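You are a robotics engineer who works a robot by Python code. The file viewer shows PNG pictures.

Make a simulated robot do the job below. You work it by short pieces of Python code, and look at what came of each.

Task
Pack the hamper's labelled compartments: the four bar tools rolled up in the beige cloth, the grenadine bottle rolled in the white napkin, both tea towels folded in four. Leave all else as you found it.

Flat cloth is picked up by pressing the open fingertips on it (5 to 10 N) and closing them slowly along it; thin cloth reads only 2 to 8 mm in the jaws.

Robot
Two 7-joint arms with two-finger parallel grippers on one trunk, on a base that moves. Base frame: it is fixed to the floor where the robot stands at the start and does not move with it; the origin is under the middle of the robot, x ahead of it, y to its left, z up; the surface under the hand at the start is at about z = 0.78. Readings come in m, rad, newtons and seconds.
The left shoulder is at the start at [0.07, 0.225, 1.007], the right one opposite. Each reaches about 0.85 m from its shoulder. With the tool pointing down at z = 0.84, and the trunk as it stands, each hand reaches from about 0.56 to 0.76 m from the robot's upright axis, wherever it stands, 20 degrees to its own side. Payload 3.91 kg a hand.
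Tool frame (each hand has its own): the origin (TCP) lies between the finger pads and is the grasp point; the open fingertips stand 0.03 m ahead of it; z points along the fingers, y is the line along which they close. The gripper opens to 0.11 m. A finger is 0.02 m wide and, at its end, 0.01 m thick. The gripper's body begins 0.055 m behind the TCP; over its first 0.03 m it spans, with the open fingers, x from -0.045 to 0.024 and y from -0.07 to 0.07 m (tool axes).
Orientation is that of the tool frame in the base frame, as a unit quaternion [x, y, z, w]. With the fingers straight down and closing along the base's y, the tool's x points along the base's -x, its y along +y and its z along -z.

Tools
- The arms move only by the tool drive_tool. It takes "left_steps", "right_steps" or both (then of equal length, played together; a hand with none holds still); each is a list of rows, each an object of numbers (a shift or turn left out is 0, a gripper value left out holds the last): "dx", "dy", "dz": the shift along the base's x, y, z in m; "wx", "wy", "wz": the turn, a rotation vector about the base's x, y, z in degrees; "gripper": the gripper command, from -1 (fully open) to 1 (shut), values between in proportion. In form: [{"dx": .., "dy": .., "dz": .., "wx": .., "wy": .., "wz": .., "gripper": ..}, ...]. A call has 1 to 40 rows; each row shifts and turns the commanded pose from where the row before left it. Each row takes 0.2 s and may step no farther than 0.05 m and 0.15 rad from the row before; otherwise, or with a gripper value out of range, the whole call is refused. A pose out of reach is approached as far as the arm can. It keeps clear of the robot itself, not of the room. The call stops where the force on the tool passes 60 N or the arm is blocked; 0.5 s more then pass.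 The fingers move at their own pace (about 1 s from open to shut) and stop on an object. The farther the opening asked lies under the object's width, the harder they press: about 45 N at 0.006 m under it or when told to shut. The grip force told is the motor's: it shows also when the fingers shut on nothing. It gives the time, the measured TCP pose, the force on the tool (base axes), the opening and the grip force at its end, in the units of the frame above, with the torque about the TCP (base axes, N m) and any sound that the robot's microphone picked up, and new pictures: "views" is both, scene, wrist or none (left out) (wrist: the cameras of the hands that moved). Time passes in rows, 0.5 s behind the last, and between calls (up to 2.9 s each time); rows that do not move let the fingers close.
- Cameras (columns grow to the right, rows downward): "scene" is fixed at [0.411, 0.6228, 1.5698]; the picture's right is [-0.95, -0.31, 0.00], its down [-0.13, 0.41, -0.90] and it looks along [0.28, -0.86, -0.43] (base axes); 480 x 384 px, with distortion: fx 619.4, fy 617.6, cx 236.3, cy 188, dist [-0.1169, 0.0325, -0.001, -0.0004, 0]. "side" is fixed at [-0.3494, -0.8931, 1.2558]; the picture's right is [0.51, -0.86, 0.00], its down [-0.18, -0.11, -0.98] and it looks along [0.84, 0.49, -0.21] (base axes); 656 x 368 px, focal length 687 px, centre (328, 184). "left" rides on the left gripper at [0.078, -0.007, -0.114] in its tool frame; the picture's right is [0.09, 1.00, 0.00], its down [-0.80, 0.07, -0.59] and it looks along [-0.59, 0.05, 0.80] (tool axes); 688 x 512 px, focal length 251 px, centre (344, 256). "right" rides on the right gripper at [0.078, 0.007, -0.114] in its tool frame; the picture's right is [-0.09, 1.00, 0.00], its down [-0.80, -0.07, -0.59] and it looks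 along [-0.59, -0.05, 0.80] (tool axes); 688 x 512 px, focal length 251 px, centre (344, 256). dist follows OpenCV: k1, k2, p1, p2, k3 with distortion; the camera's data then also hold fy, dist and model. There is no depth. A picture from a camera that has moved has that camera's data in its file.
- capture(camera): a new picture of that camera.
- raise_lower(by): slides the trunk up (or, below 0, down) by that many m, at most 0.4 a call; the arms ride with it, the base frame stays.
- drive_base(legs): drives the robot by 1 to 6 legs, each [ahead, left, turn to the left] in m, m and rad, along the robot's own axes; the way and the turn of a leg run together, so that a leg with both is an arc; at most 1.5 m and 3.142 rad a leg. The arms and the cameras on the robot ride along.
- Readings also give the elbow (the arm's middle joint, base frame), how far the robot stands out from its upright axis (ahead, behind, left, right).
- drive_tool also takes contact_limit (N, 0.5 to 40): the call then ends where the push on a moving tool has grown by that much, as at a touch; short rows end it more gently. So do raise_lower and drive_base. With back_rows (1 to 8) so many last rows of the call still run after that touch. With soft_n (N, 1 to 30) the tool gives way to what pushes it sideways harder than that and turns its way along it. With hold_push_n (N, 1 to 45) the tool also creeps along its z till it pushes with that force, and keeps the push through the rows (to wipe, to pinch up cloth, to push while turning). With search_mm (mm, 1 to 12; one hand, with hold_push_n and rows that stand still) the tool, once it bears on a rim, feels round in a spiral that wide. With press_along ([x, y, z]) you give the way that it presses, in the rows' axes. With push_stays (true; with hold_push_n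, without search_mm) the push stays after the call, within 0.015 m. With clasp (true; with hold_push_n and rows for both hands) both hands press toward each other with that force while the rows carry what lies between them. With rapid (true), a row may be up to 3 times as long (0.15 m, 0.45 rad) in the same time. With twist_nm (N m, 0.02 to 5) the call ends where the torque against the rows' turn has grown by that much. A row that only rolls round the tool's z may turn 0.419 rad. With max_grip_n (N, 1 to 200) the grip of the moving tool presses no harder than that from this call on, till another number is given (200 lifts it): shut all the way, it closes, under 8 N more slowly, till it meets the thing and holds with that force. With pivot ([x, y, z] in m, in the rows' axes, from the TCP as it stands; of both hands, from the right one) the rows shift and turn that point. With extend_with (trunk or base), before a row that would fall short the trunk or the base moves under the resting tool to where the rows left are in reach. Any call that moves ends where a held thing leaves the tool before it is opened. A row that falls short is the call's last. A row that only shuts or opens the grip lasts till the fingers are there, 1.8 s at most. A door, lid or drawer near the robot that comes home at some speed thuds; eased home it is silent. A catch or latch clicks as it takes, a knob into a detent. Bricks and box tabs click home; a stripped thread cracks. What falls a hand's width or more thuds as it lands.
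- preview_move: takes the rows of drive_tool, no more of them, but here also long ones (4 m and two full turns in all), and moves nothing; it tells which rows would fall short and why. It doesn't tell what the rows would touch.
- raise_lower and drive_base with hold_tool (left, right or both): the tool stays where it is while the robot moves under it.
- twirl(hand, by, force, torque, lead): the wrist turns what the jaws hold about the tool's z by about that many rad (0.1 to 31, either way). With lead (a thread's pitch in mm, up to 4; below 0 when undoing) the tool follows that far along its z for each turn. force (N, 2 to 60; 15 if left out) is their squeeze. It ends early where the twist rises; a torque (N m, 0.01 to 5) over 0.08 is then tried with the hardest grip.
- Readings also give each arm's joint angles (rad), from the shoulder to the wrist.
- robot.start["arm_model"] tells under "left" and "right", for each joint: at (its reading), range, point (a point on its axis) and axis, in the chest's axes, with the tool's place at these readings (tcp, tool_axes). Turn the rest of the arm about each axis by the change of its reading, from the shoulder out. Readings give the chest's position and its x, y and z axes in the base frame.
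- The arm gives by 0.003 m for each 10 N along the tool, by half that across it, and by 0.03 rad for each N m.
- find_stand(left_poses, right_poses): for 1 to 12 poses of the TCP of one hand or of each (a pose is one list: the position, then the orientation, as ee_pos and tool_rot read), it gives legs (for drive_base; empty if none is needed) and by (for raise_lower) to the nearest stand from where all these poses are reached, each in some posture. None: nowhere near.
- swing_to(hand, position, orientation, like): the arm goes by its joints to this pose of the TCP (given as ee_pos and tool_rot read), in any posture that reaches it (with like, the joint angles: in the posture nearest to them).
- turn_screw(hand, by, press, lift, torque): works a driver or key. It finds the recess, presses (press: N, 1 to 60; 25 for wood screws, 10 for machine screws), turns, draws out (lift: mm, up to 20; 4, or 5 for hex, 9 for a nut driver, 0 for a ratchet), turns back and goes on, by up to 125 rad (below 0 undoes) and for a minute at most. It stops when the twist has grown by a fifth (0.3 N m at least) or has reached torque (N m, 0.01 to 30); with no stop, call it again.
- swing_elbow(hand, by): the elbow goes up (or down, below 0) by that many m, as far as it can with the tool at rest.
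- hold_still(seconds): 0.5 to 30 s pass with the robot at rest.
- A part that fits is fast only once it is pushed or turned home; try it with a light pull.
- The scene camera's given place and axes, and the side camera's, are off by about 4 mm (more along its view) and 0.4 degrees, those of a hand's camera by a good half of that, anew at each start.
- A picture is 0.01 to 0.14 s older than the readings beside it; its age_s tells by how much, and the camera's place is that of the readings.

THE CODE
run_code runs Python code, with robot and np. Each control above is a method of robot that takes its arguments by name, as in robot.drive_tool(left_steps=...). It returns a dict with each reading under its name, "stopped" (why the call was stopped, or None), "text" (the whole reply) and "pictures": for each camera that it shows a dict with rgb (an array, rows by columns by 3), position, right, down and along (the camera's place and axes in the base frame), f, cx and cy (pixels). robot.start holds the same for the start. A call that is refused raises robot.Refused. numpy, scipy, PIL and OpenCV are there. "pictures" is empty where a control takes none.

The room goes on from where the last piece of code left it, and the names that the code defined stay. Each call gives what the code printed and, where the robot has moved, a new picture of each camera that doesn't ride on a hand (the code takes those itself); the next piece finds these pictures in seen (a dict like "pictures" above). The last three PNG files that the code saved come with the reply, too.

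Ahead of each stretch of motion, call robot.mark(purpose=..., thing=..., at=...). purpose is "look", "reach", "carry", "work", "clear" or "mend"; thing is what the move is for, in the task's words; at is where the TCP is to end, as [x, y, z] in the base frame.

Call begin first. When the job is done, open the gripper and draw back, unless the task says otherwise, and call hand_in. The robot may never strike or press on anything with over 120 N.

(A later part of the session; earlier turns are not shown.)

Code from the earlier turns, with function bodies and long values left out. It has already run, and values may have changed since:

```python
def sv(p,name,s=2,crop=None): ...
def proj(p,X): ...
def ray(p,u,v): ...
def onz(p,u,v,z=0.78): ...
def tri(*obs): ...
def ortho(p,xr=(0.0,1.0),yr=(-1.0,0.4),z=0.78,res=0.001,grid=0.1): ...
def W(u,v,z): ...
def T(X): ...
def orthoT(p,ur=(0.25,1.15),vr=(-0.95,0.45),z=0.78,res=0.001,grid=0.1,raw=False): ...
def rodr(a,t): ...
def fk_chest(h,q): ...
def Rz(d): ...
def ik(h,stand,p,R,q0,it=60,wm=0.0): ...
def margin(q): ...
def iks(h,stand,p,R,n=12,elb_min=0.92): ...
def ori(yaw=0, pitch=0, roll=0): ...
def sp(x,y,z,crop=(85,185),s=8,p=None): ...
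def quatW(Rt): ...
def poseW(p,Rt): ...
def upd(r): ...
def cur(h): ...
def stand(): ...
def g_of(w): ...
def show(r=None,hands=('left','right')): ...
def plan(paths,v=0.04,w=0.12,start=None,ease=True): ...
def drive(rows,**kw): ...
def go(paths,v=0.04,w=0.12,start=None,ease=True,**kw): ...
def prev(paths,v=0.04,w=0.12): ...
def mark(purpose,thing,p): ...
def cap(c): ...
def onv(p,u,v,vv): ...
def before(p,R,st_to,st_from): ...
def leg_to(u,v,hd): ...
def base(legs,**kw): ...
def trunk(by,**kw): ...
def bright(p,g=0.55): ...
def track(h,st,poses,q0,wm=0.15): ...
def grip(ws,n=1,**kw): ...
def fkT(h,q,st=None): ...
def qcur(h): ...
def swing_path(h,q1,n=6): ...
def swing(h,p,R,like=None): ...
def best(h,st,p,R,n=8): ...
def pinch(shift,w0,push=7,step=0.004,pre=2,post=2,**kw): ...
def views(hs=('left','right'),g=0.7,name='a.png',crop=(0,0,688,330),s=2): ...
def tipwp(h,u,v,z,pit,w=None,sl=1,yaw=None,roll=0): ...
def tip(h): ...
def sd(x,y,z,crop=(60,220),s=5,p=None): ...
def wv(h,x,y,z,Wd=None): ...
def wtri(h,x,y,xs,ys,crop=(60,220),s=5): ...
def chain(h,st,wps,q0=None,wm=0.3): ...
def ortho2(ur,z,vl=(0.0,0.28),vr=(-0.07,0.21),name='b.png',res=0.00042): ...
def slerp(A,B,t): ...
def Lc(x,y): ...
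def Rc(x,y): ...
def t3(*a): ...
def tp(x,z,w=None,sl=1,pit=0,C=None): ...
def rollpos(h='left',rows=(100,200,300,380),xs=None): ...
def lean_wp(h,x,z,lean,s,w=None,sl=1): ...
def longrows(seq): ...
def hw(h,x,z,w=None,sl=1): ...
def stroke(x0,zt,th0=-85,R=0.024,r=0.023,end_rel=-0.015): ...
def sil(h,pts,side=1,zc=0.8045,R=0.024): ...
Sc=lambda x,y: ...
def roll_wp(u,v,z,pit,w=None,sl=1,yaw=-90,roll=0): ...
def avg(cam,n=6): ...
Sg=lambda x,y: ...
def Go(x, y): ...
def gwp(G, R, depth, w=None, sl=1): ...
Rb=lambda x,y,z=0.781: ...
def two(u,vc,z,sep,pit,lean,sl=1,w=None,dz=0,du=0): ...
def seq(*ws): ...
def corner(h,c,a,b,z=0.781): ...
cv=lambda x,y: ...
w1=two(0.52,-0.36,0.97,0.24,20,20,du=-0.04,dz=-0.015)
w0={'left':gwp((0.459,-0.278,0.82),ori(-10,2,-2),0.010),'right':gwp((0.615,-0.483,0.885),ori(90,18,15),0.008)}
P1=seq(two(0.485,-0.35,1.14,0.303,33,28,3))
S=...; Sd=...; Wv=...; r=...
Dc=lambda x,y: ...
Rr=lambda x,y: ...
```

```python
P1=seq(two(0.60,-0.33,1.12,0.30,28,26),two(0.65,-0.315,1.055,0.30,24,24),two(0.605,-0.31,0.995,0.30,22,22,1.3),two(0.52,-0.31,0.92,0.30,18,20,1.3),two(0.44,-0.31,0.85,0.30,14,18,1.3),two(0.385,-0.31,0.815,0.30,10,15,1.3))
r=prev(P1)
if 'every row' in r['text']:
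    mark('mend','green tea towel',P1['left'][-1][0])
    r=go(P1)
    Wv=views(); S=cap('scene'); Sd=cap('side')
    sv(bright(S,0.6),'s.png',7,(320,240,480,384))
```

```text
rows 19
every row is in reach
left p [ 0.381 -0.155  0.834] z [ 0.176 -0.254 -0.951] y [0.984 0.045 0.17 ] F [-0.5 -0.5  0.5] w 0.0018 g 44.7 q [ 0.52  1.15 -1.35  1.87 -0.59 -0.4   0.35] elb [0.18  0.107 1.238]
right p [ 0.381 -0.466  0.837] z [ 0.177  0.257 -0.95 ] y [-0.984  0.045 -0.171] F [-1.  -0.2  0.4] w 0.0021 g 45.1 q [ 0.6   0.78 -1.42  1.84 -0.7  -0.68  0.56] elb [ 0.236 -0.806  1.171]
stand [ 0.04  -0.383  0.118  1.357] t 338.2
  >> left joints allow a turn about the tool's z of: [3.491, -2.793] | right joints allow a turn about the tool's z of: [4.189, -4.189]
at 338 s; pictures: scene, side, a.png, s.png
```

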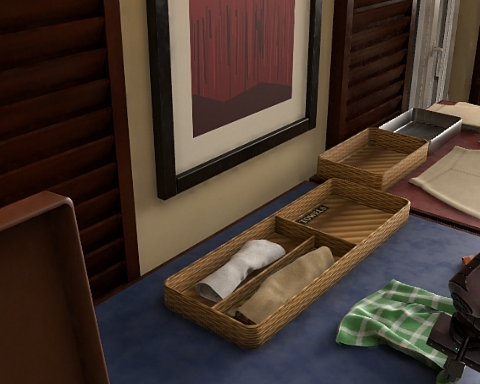

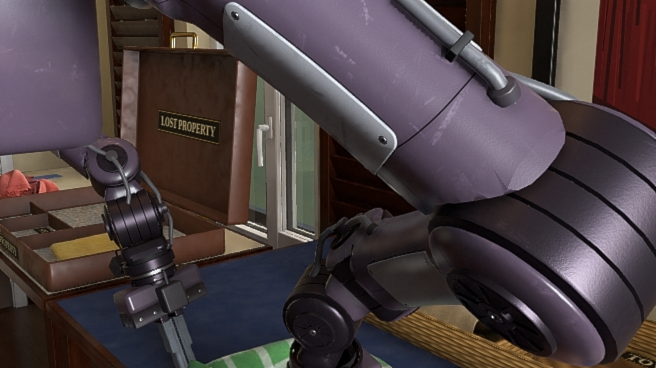

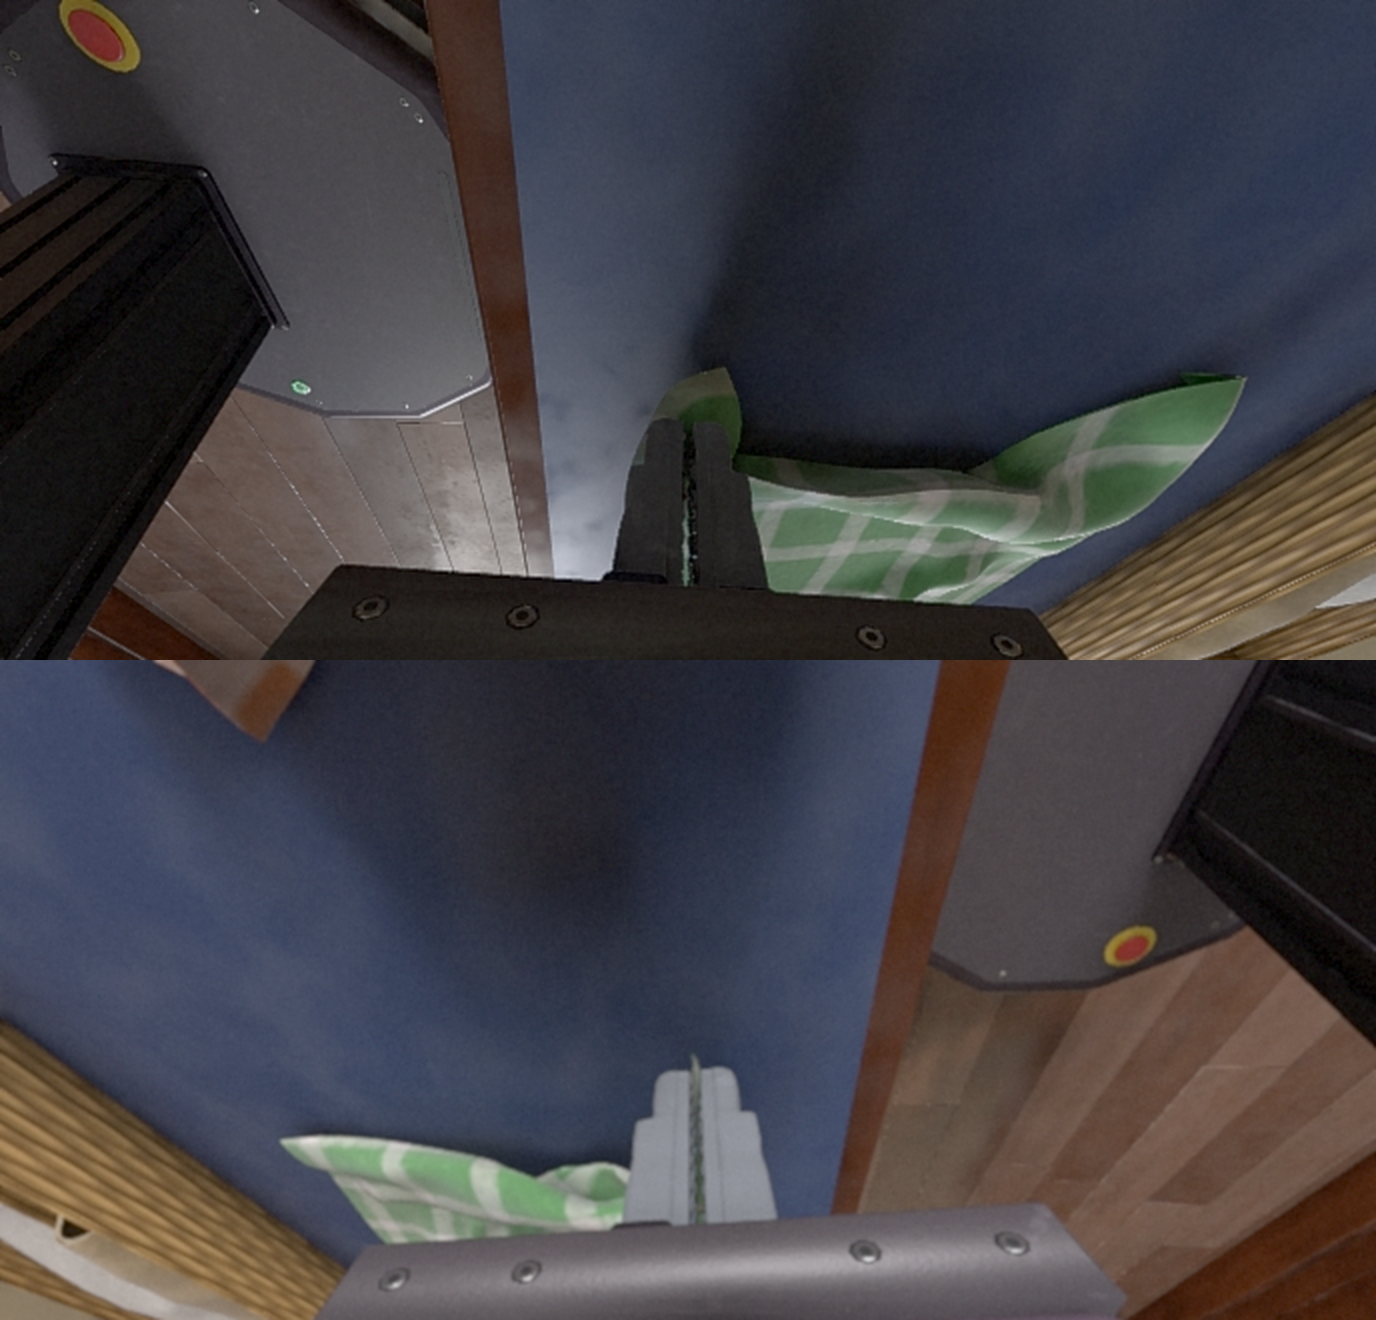

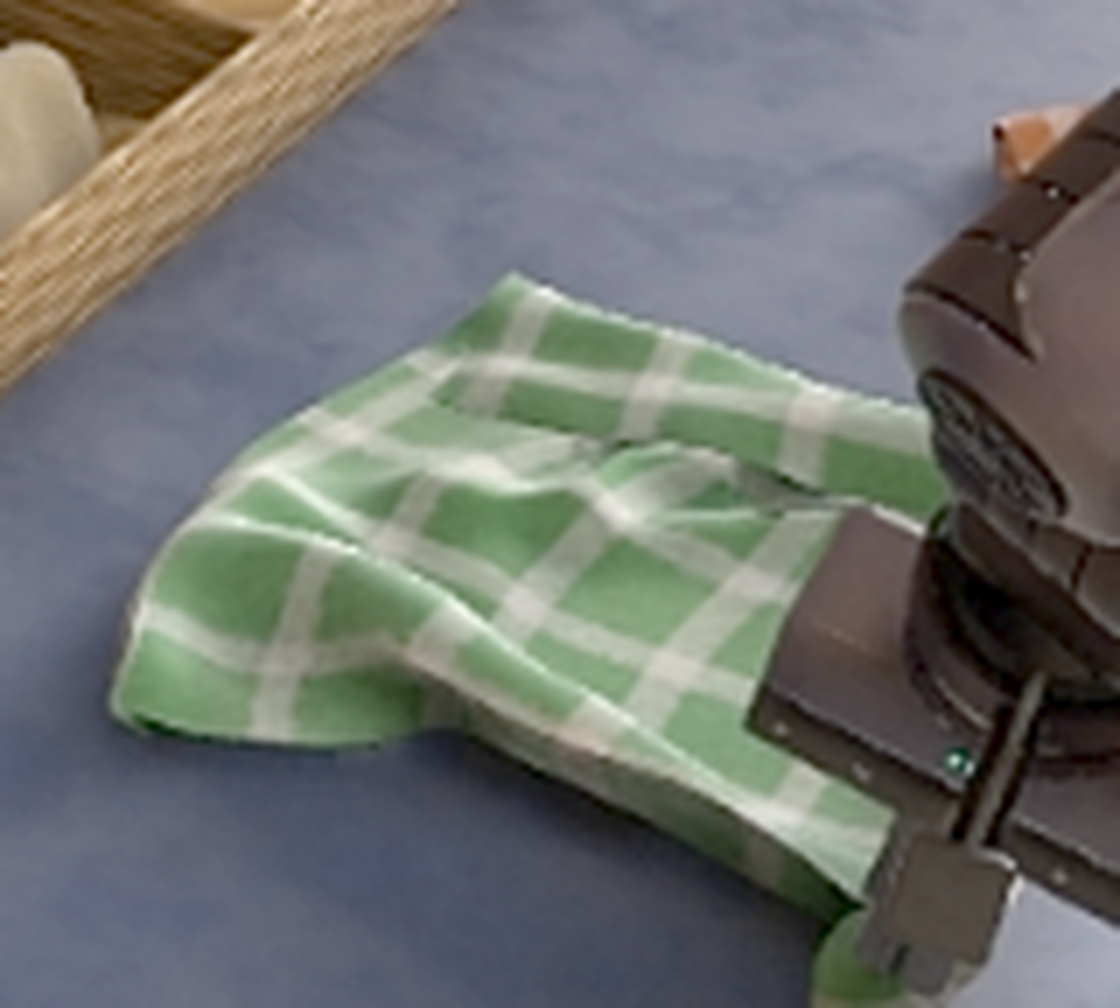

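```python
p0,R0=cur('right')
mark('mend','green tea towel',p0+np.array([0.03,0.01,0.07]))
r=go({'right':[(p0+np.array([0,0,-0.006]),R0,0.045,1),(p0+np.array([0,-0.012,0.004]),R0,0.045,3),tipwp('right',0.41,-0.465,0.875,5,0.045,1.3,yaw=90,roll=5)]})
Wv=views(('right',),crop=(0,0,688,330),s=2); S=cap('scene')
sv(bright(S,0.6),'s.png',7,(320,240,480,384))
```

```text
right p [ 0.407 -0.467  0.903] z [ 0.084  0.085 -0.993] y [-0.996  0.015 -0.083] F [-1.1  0.4 -0.2] w 0.0444 g 0.0 q [ 0.83  0.62 -1.36  1.83 -1.33 -0.67  1.03] elb [ 0.296 -0.767  1.187]
stand [ 0.04  -0.383  0.118  1.357] t 340.9
  >> right joints allow a turn about the tool's z of: [2.094, -4.538]
at 341 s; pictures: scene, side, a.png, s.png
```

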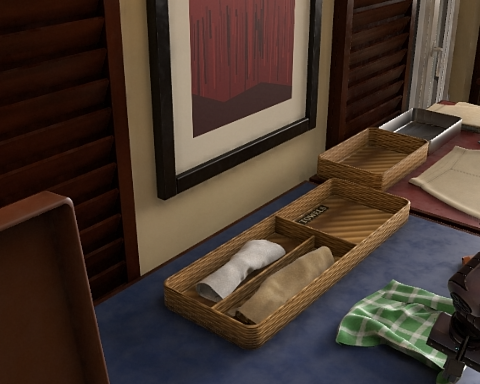

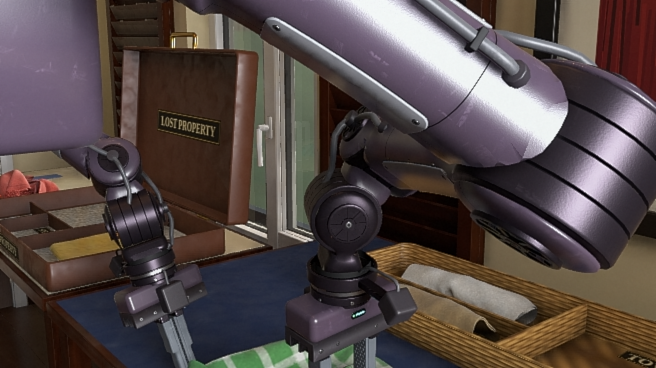

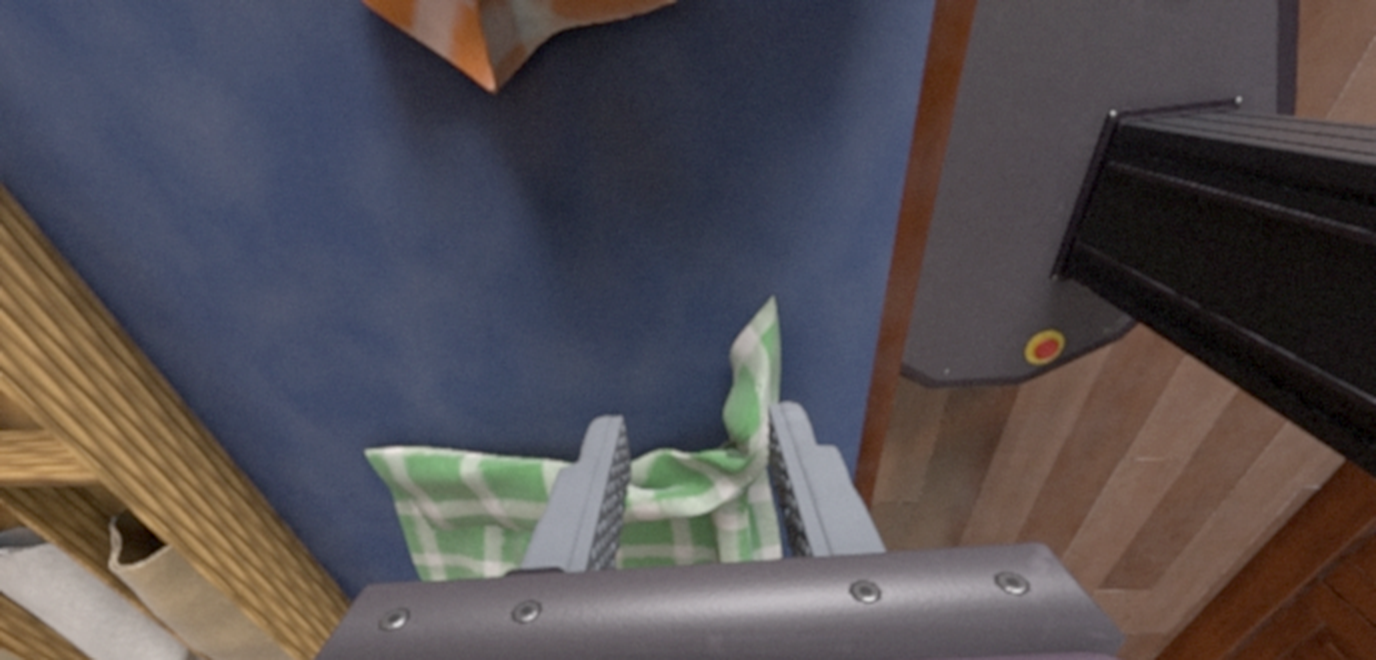

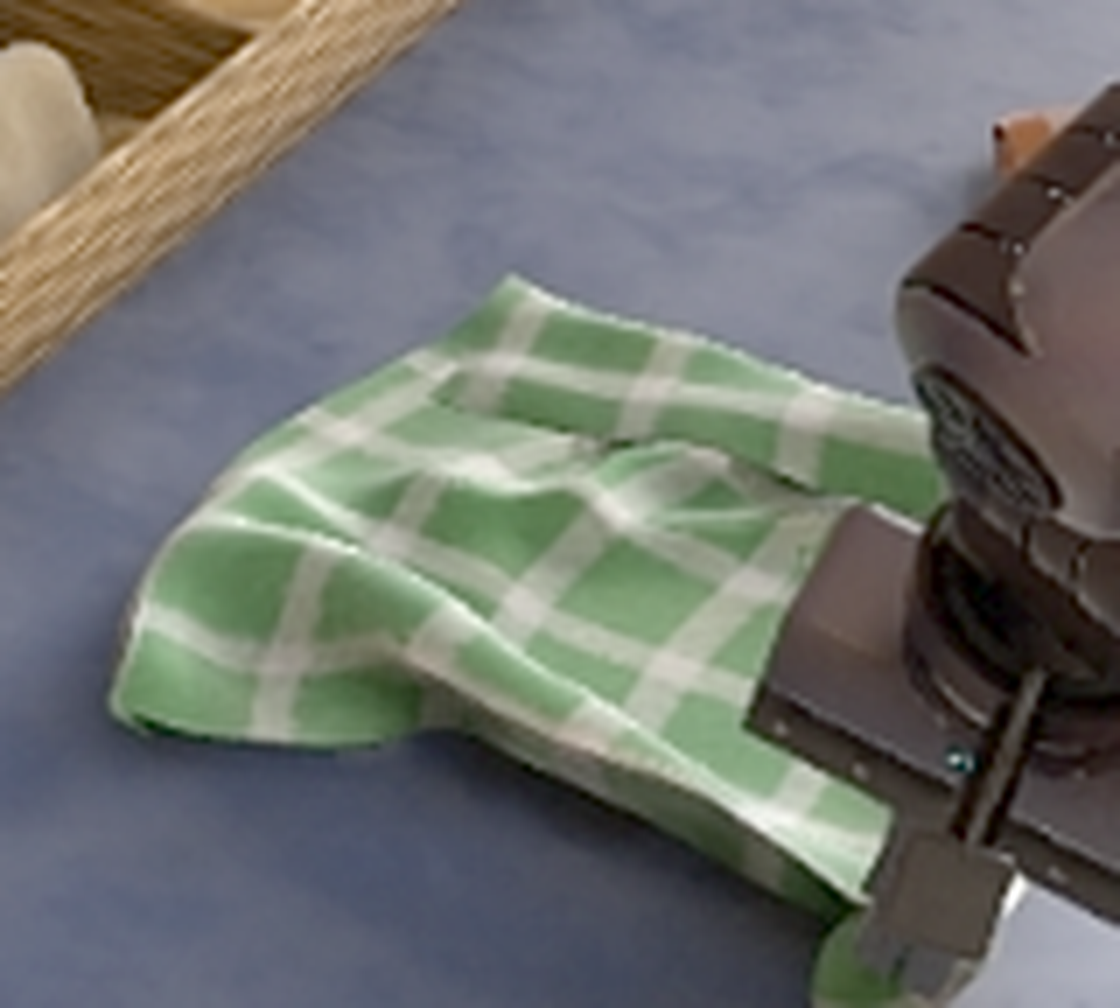

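```python
Wr=avg('right',4); Sa=avg('scene',6); Wl=avg('left',3)
sv(Wr,'a.png',5.5,(170,135,420,300))
sv(bright(Sa,0.6),'s.png',12,(365,270,465,335))
sv(bright(Wl,0.6),'b.png',4,(300,170,640,320))
Sg=lambda x,y:(Sa,320+x/7,240+y/7)
for nm,(x,y) in dict(P=(437,402),F=(515,273),e1=(480,410),e2=(632,440),e3=(800,485),E=(112,705),farmid=(310,410)).items():
    print(nm,[T(onz(*Sg(x,y),z)).round(3) for z in (0.783,0.795,0.805)])
```

```text
P [array([ 0.609, -0.339,  0.783]), array([ 0.603, -0.323,  0.795]), array([ 0.597, -0.309,  0.805])]
F [array([ 0.622, -0.421,  0.783]), array([ 0.615, -0.403,  0.795]), array([ 0.609, -0.389,  0.805])]
e1 [array([ 0.596, -0.343,  0.783]), array([ 0.59 , -0.327,  0.795]), array([ 0.585, -0.313,  0.805])]
e2 [array([ 0.552, -0.357,  0.783]), array([ 0.546, -0.341,  0.795]), array([ 0.541, -0.327,  0.805])]
e3 [array([ 0.501, -0.367,  0.783]), array([ 0.496, -0.35 ,  0.795]), array([ 0.491, -0.336,  0.805])]
E [array([ 0.615, -0.149,  0.783]), array([ 0.609, -0.136,  0.795]), array([ 0.603, -0.125,  0.805])]
farmid [array([ 0.639, -0.311,  0.783]), array([ 0.632, -0.295,  0.795]), array([ 0.626, -0.282,  0.805])]
at 341 s; pictures: a.png, s.png, b.png
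```

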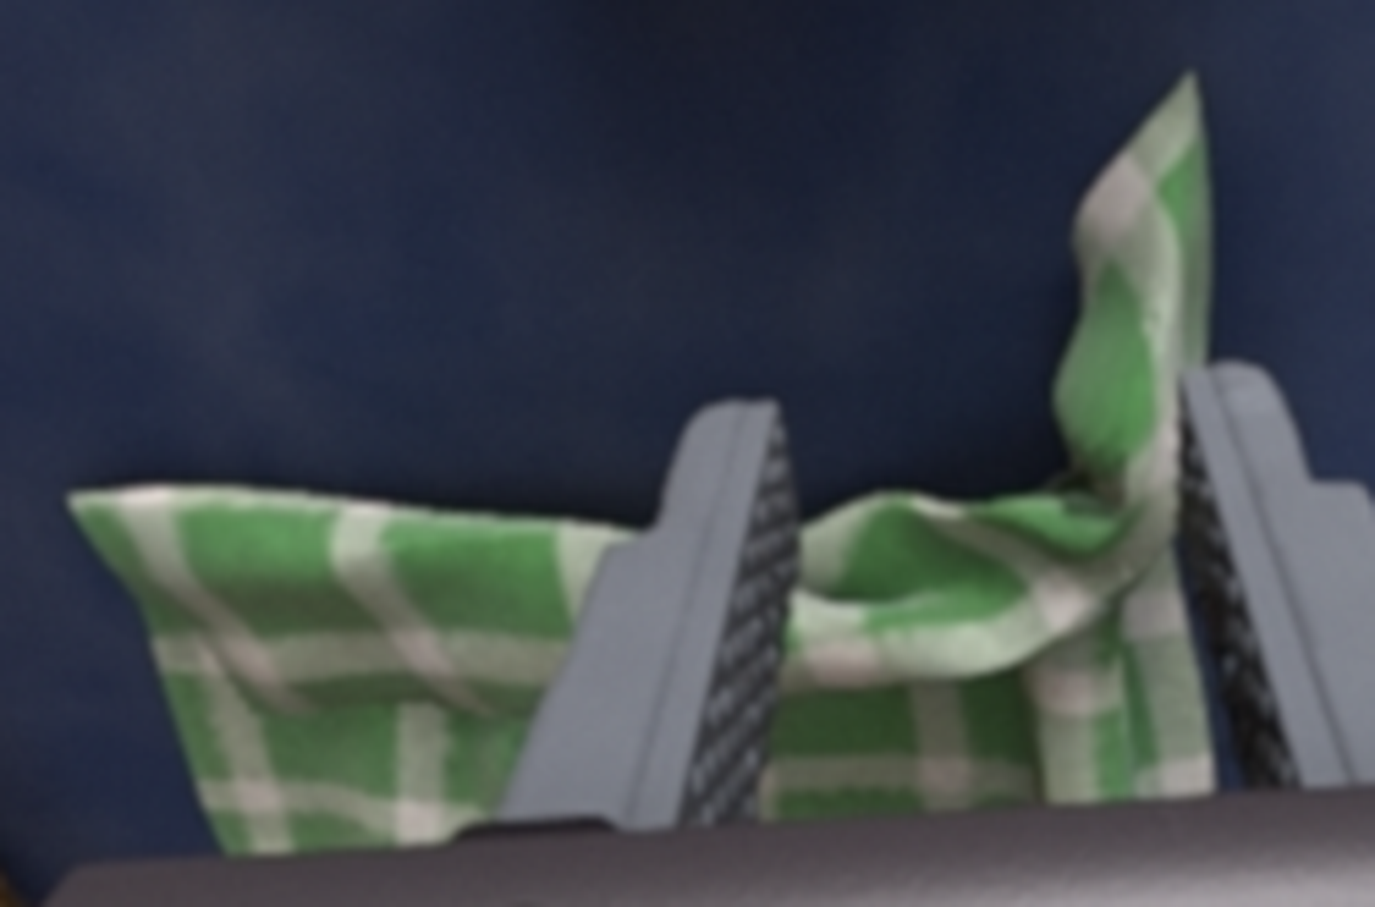

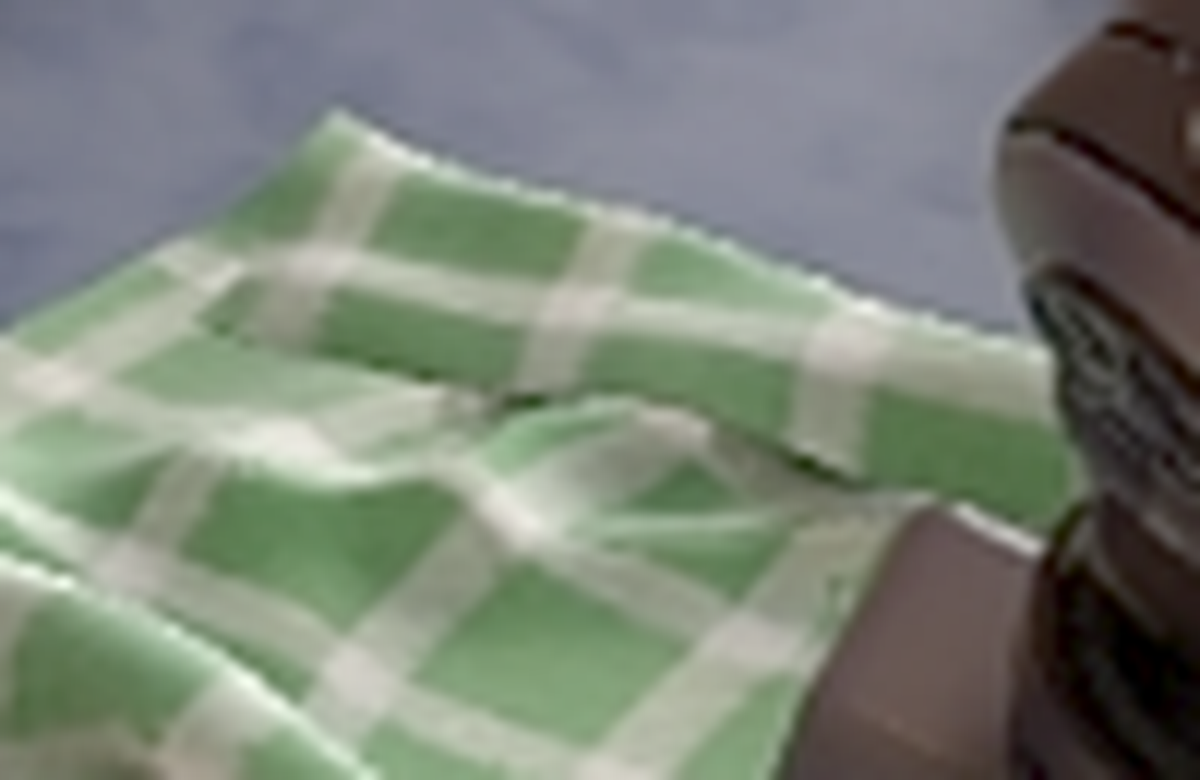

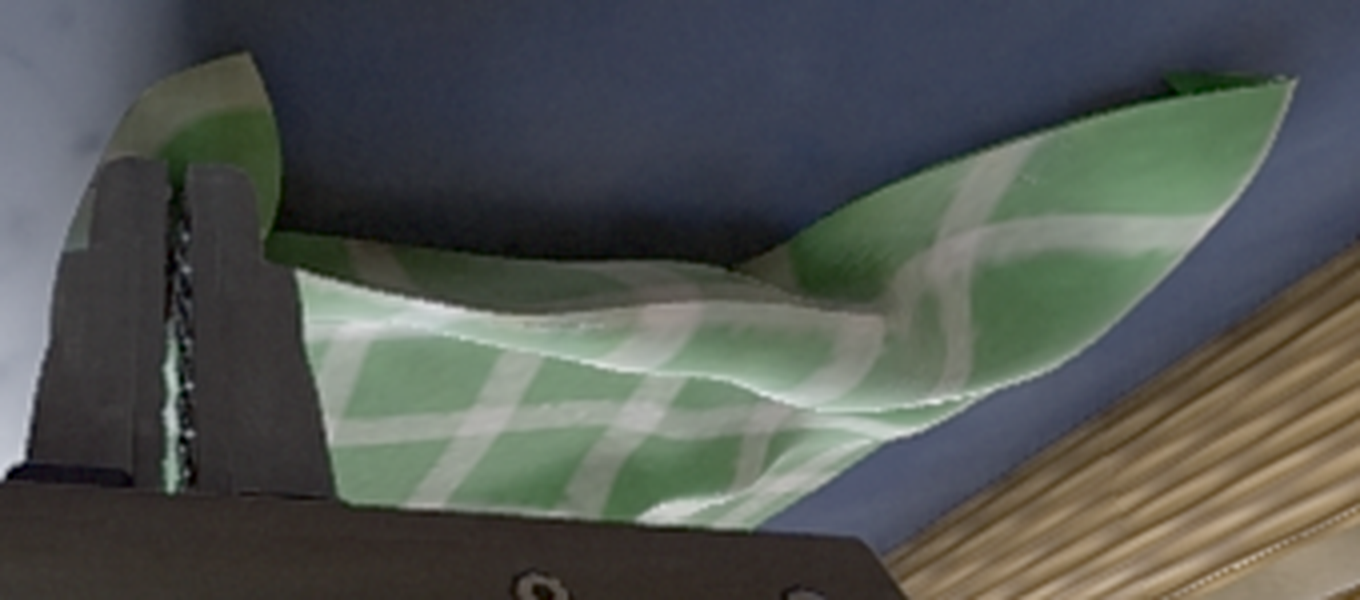

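```python
pr=[tipwp('right',0.50,-0.39,0.86,5,0.05,yaw=98,roll=2),tipwp('right',0.552,-0.356,0.82,0,0.05,yaw=102),tipwp('right',0.552,-0.358,0.7855,0,0.05,2,yaw=102),
    tipwp('right',0.552,-0.39,0.7845,0,0.05,2.5,yaw=100),tipwp('right',0.552,-0.44,0.7845,0,0.05,2.2,yaw=96),tipwp('right',0.556,-0.495,0.7845,0,0.05,2.2,yaw=92),tipwp('right',0.556,-0.515,0.805,2,0.05,1.5,yaw=90),tipwp('right',0.53,-0.525,0.885,5,0.045,1,yaw=90)]
r=prev({'right':pr})
if 'every row' in r['text']:
    mark('mend','green tea towel',pr[-3][0])
    r=go({'right':pr})
    Wv=views(('right',),crop=(0,0,688,330),s=2); S=cap('scene')
    sv(bright(S,0.6),'s.png',7,(320,240,480,384))
```

```text
rows 20
every row is in reach
right p [ 0.528 -0.526  0.914] z [ 0.084  0.002 -0.996] y [-0.996 -0.005 -0.084] F [-2.2  0.5  0.1] w 0.0465 g 0.0 q [ 1.11  0.58 -1.49  1.47 -1.28 -0.43  0.8 ] elb [ 0.341 -0.757  1.242]
stand [ 0.041 -0.383  0.118  1.357] t 345.3
  >> right joints allow a turn about the tool's z of: [2.269, -4.189]
at 345 s; pictures: scene, side, a.png, s.png
```

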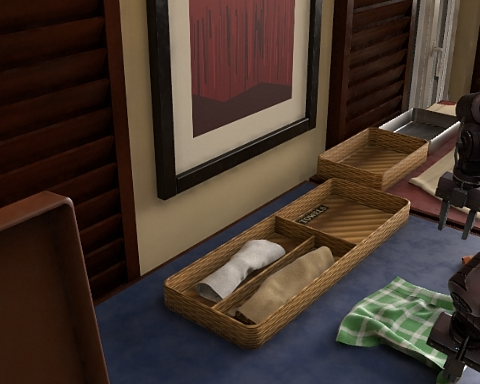

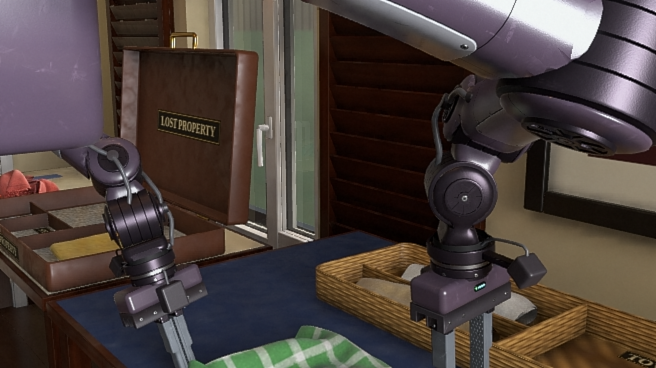

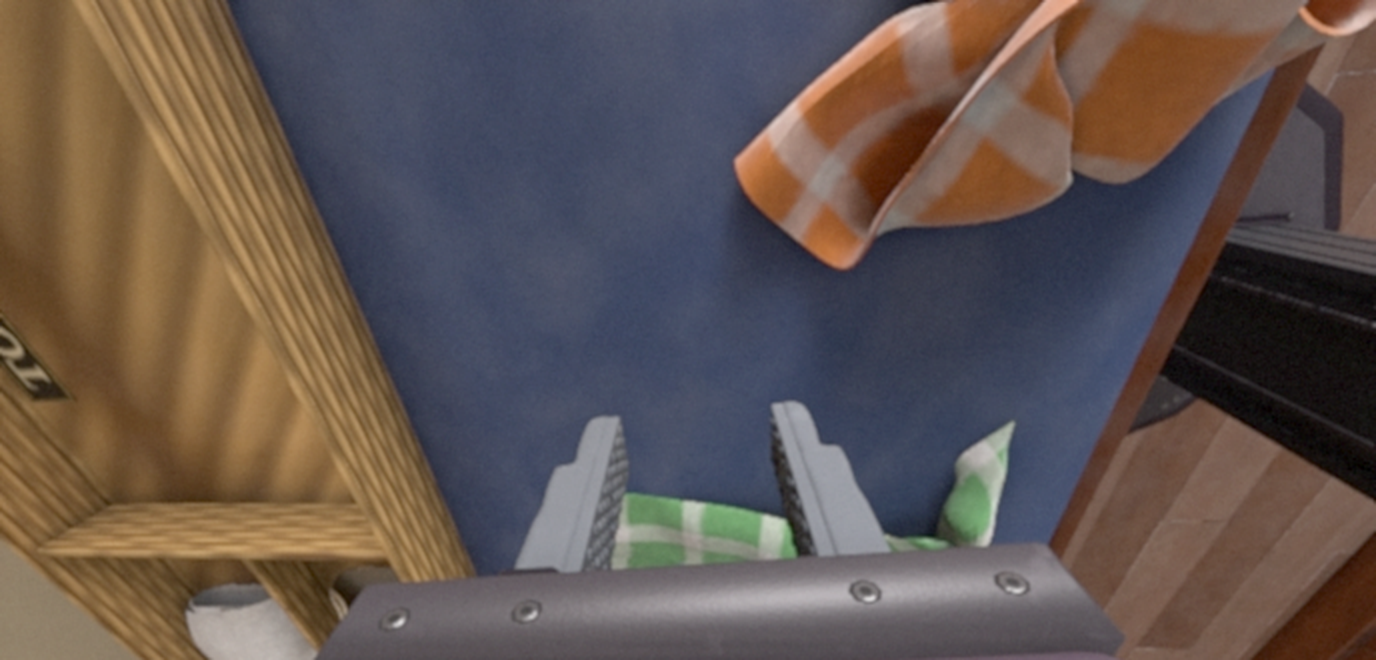

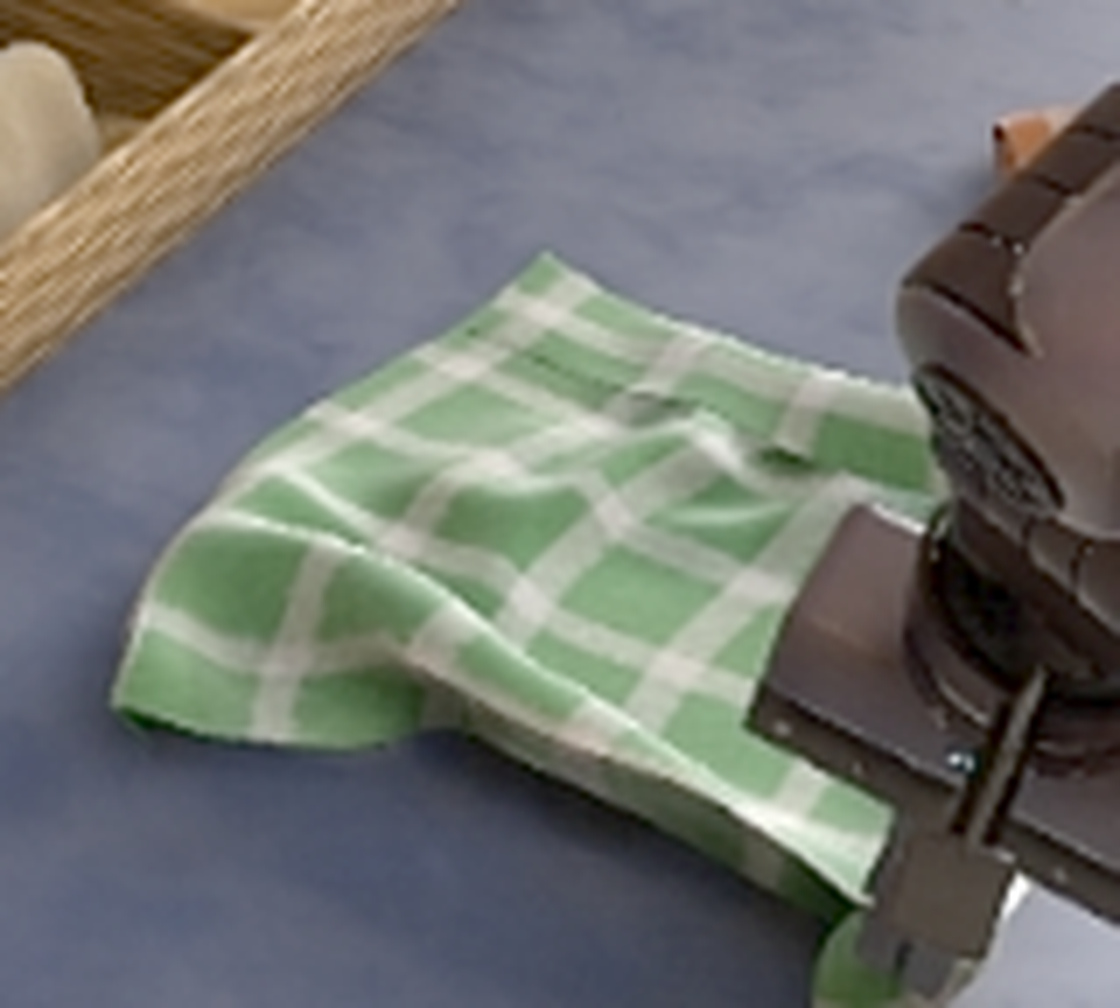

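```python
pl=[gwp((0.42,-0.19,0.92),ori(-90,15,-18),0.01),gwp((0.48,-0.25,1.10),ori(-90,26,-24),0.01),gwp((0.535,-0.28,1.27),ori(-90,38,-28),0.01)]
pr=[tipwp('right',0.525,-0.525,0.90,8,0.045,yaw=90,roll=12),tipwp('right',0.52,-0.50,0.92,12,0.045,yaw=90,roll=28),tipwp('right',0.52,-0.48,0.94,15,0.045,yaw=90,roll=45)]
r=prev({'left':pl,'right':pr})
if 'every row' in r['text']:
    mark('mend','green tea towel',pl[-1][0])
    r=go({'left':pl,'right':pr})
    Wv=views(); S=cap('scene'); Sd=cap('side')
    sv(bright(S,0.6),'s.png',4,(340,60,480,340)); sv(Sd,'d.png',3,(200,0,520,368))
```

```text
rows 15
every row is in reach
left p [ 0.523 -0.274  1.284] z [ 0.618 -0.37  -0.694] y [0.786 0.292 0.545] F [-3.7 -1.1 -1.8] w 0.0018 g 44.8 q [ 1.66  1.01 -1.18  2.26 -1.29 -0.2   1.42] elb [0.281 0.085 1.379]
right p [ 0.512 -0.501  0.961] z [ 0.263  0.681 -0.684] y [-0.965  0.187 -0.185] F [-2.8  0.1 -0.5] w 0.0465 g 0.1 q [ 0.8   1.02 -1.31  1.79 -0.56  0.06  0.6 ] elb [ 0.232 -0.855  1.24 ]
stand [ 0.041 -0.384  0.118  1.356] t 348.9
  >> left joints allow a turn about the tool's z of: [4.363, -1.571] | right joints allow a turn about the tool's z of: [2.967, -3.84]
at 350 s; pictures: scene, side, a.png, s.png, d.png
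```

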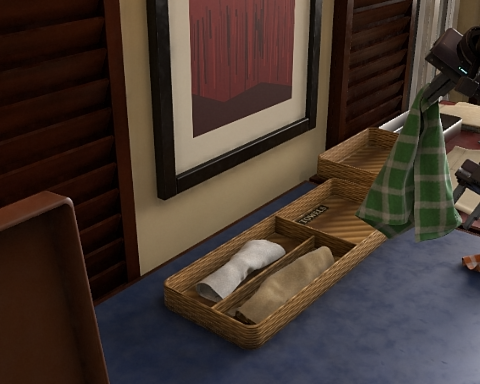

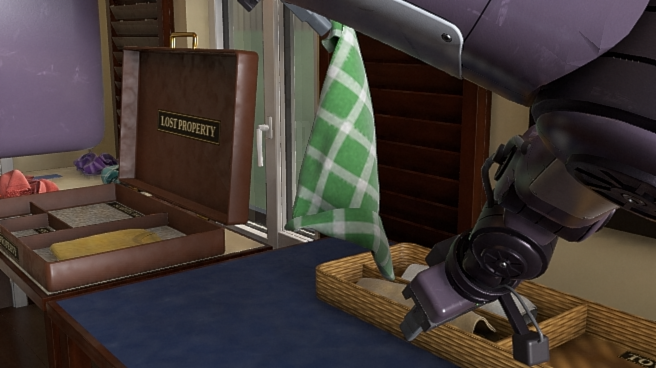

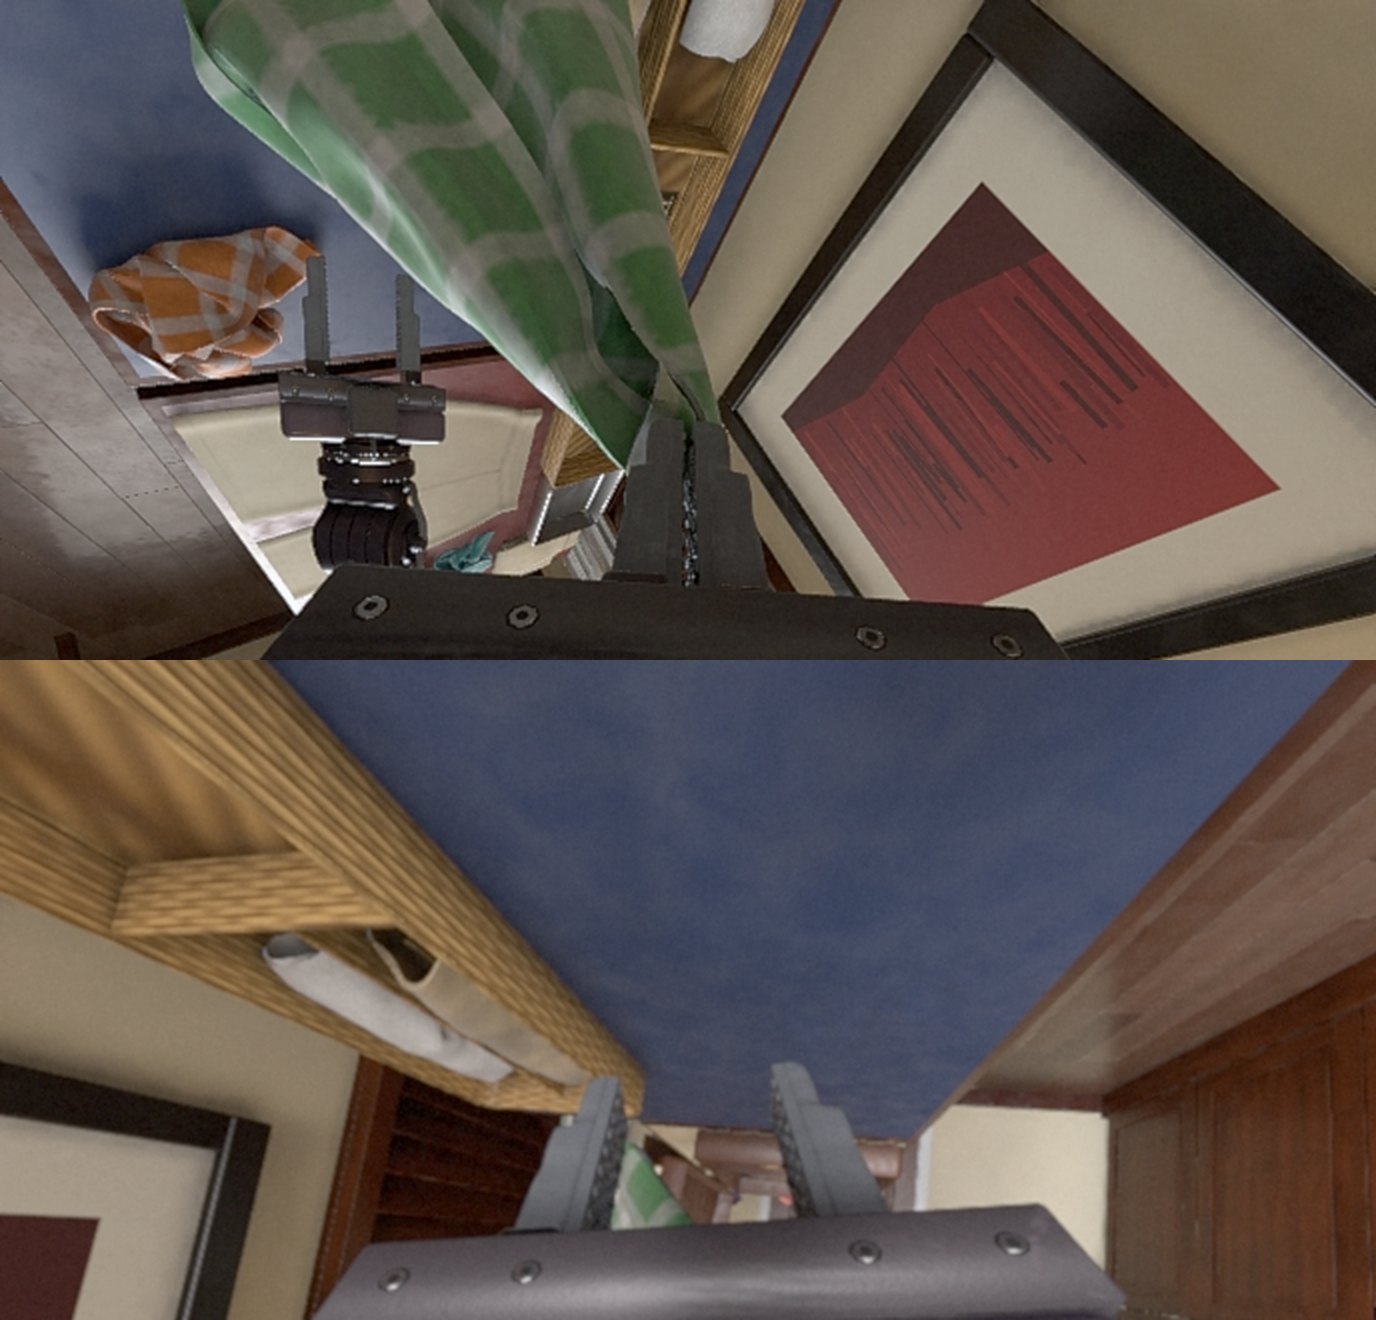

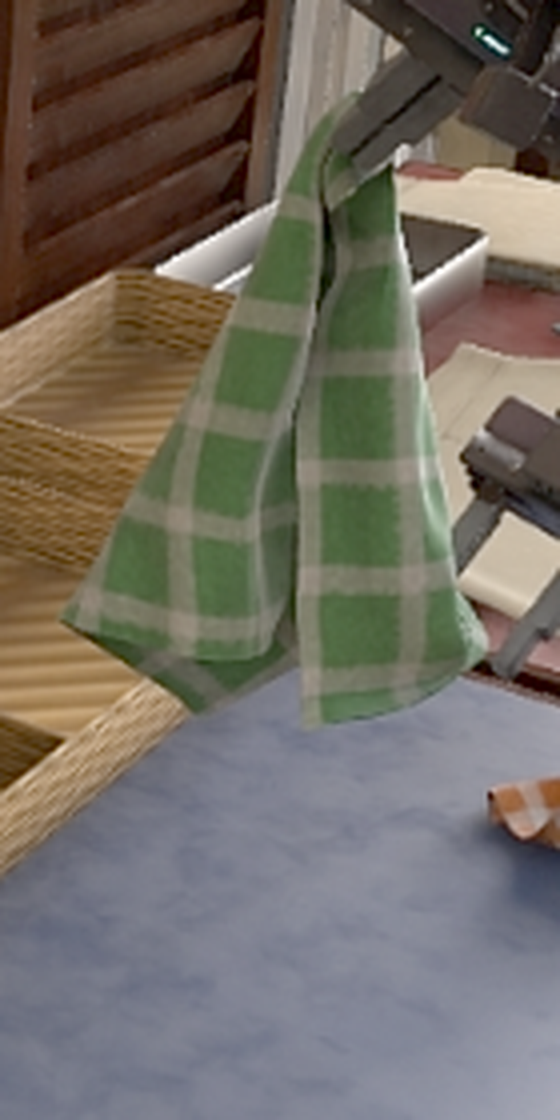

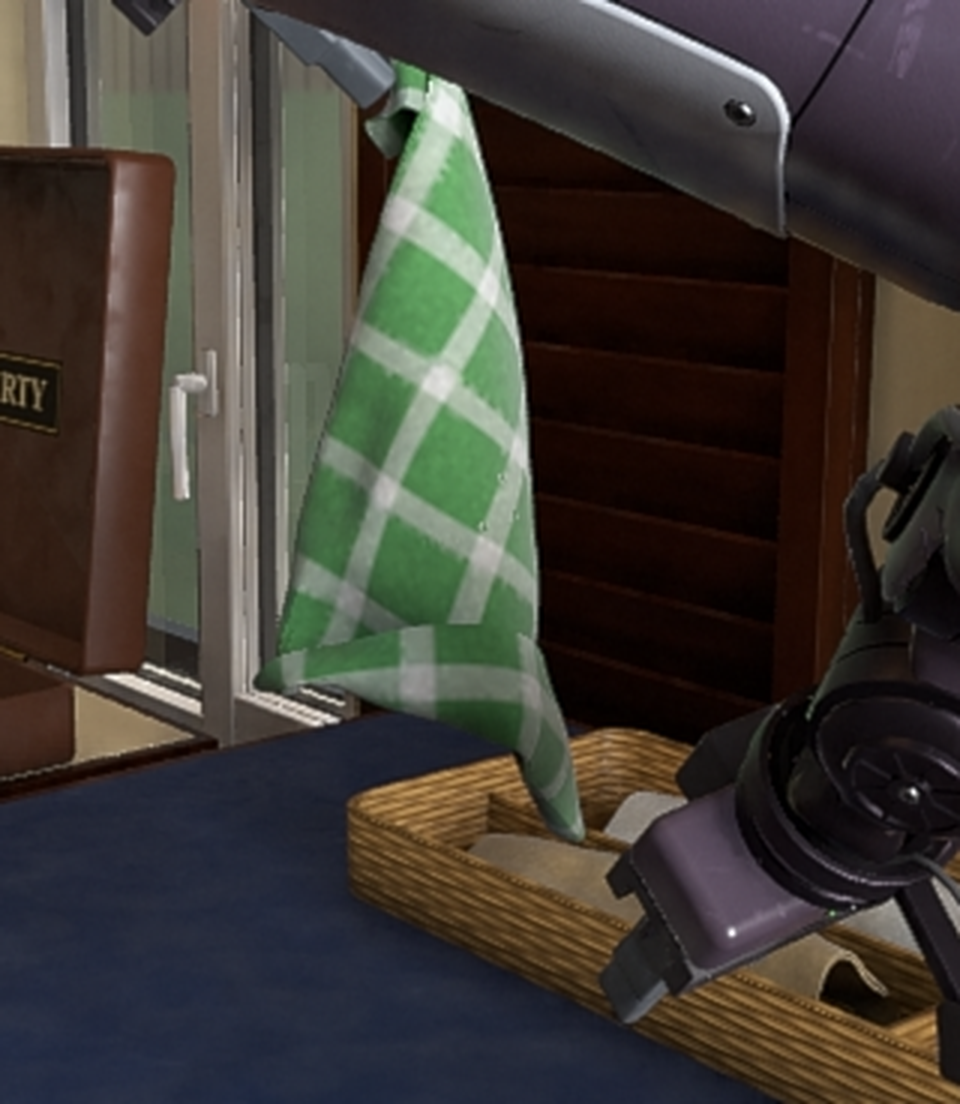

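```python
Sa=avg('scene',6); Sd=avg('side',3)
sv(bright(Sa,0.6),'s.png',8,(345,75,475,255)); sv(Sd,'d.png',6,(270,130,420,300))
def onsphere(p,x,y,c,rad):
    o=T(p['position']); d=T(onz(p,x,y,0.0))-o; d/=np.linalg.norm(d); b=d@(o-c); q=b*b-((o-c)@(o-c)-rad*rad)
    return [(o+d*(-b+s*np.sqrt(max(q,0)))).round(3) for s in (-1,1)]
g=tip('left'); print(g)
Sg=lambda x,y:(Sa,340+x/4,60+y/4); Dc=lambda x,y:(Sd,200+x/3,y/3)
print('B',onsphere(*Sg(310,728),g,0.32),'E',onsphere(*Sg(268,655),g,0.27))
print('cuff near end',t3(Sg(487,655),Dc(258,683)))
print('F',t3(Sg(198,714),Dc(580,838)))
print('far rim',onsphere(*Sg(63,620),g,0.29))
```

```text
[ 0.541 -0.285  1.263]
B [array([ 0.434, -0.011,  1.137]), array([ 0.548, -0.334,  0.947])] E [array([ 0.471, -0.059,  1.133]), array([ 0.565, -0.307,  0.995])]
cuff near end (array([ 0.456, -0.303,  1.028]), array([0.005, 0.005]))
F (array([ 0.608, -0.336,  0.932]), array([0.002, 0.002]))
far rim [array([ 0.537, -0.021,  1.142]), array([ 0.659, -0.271,  0.999])]
at 351 s; pictures: s.png, d.png
```

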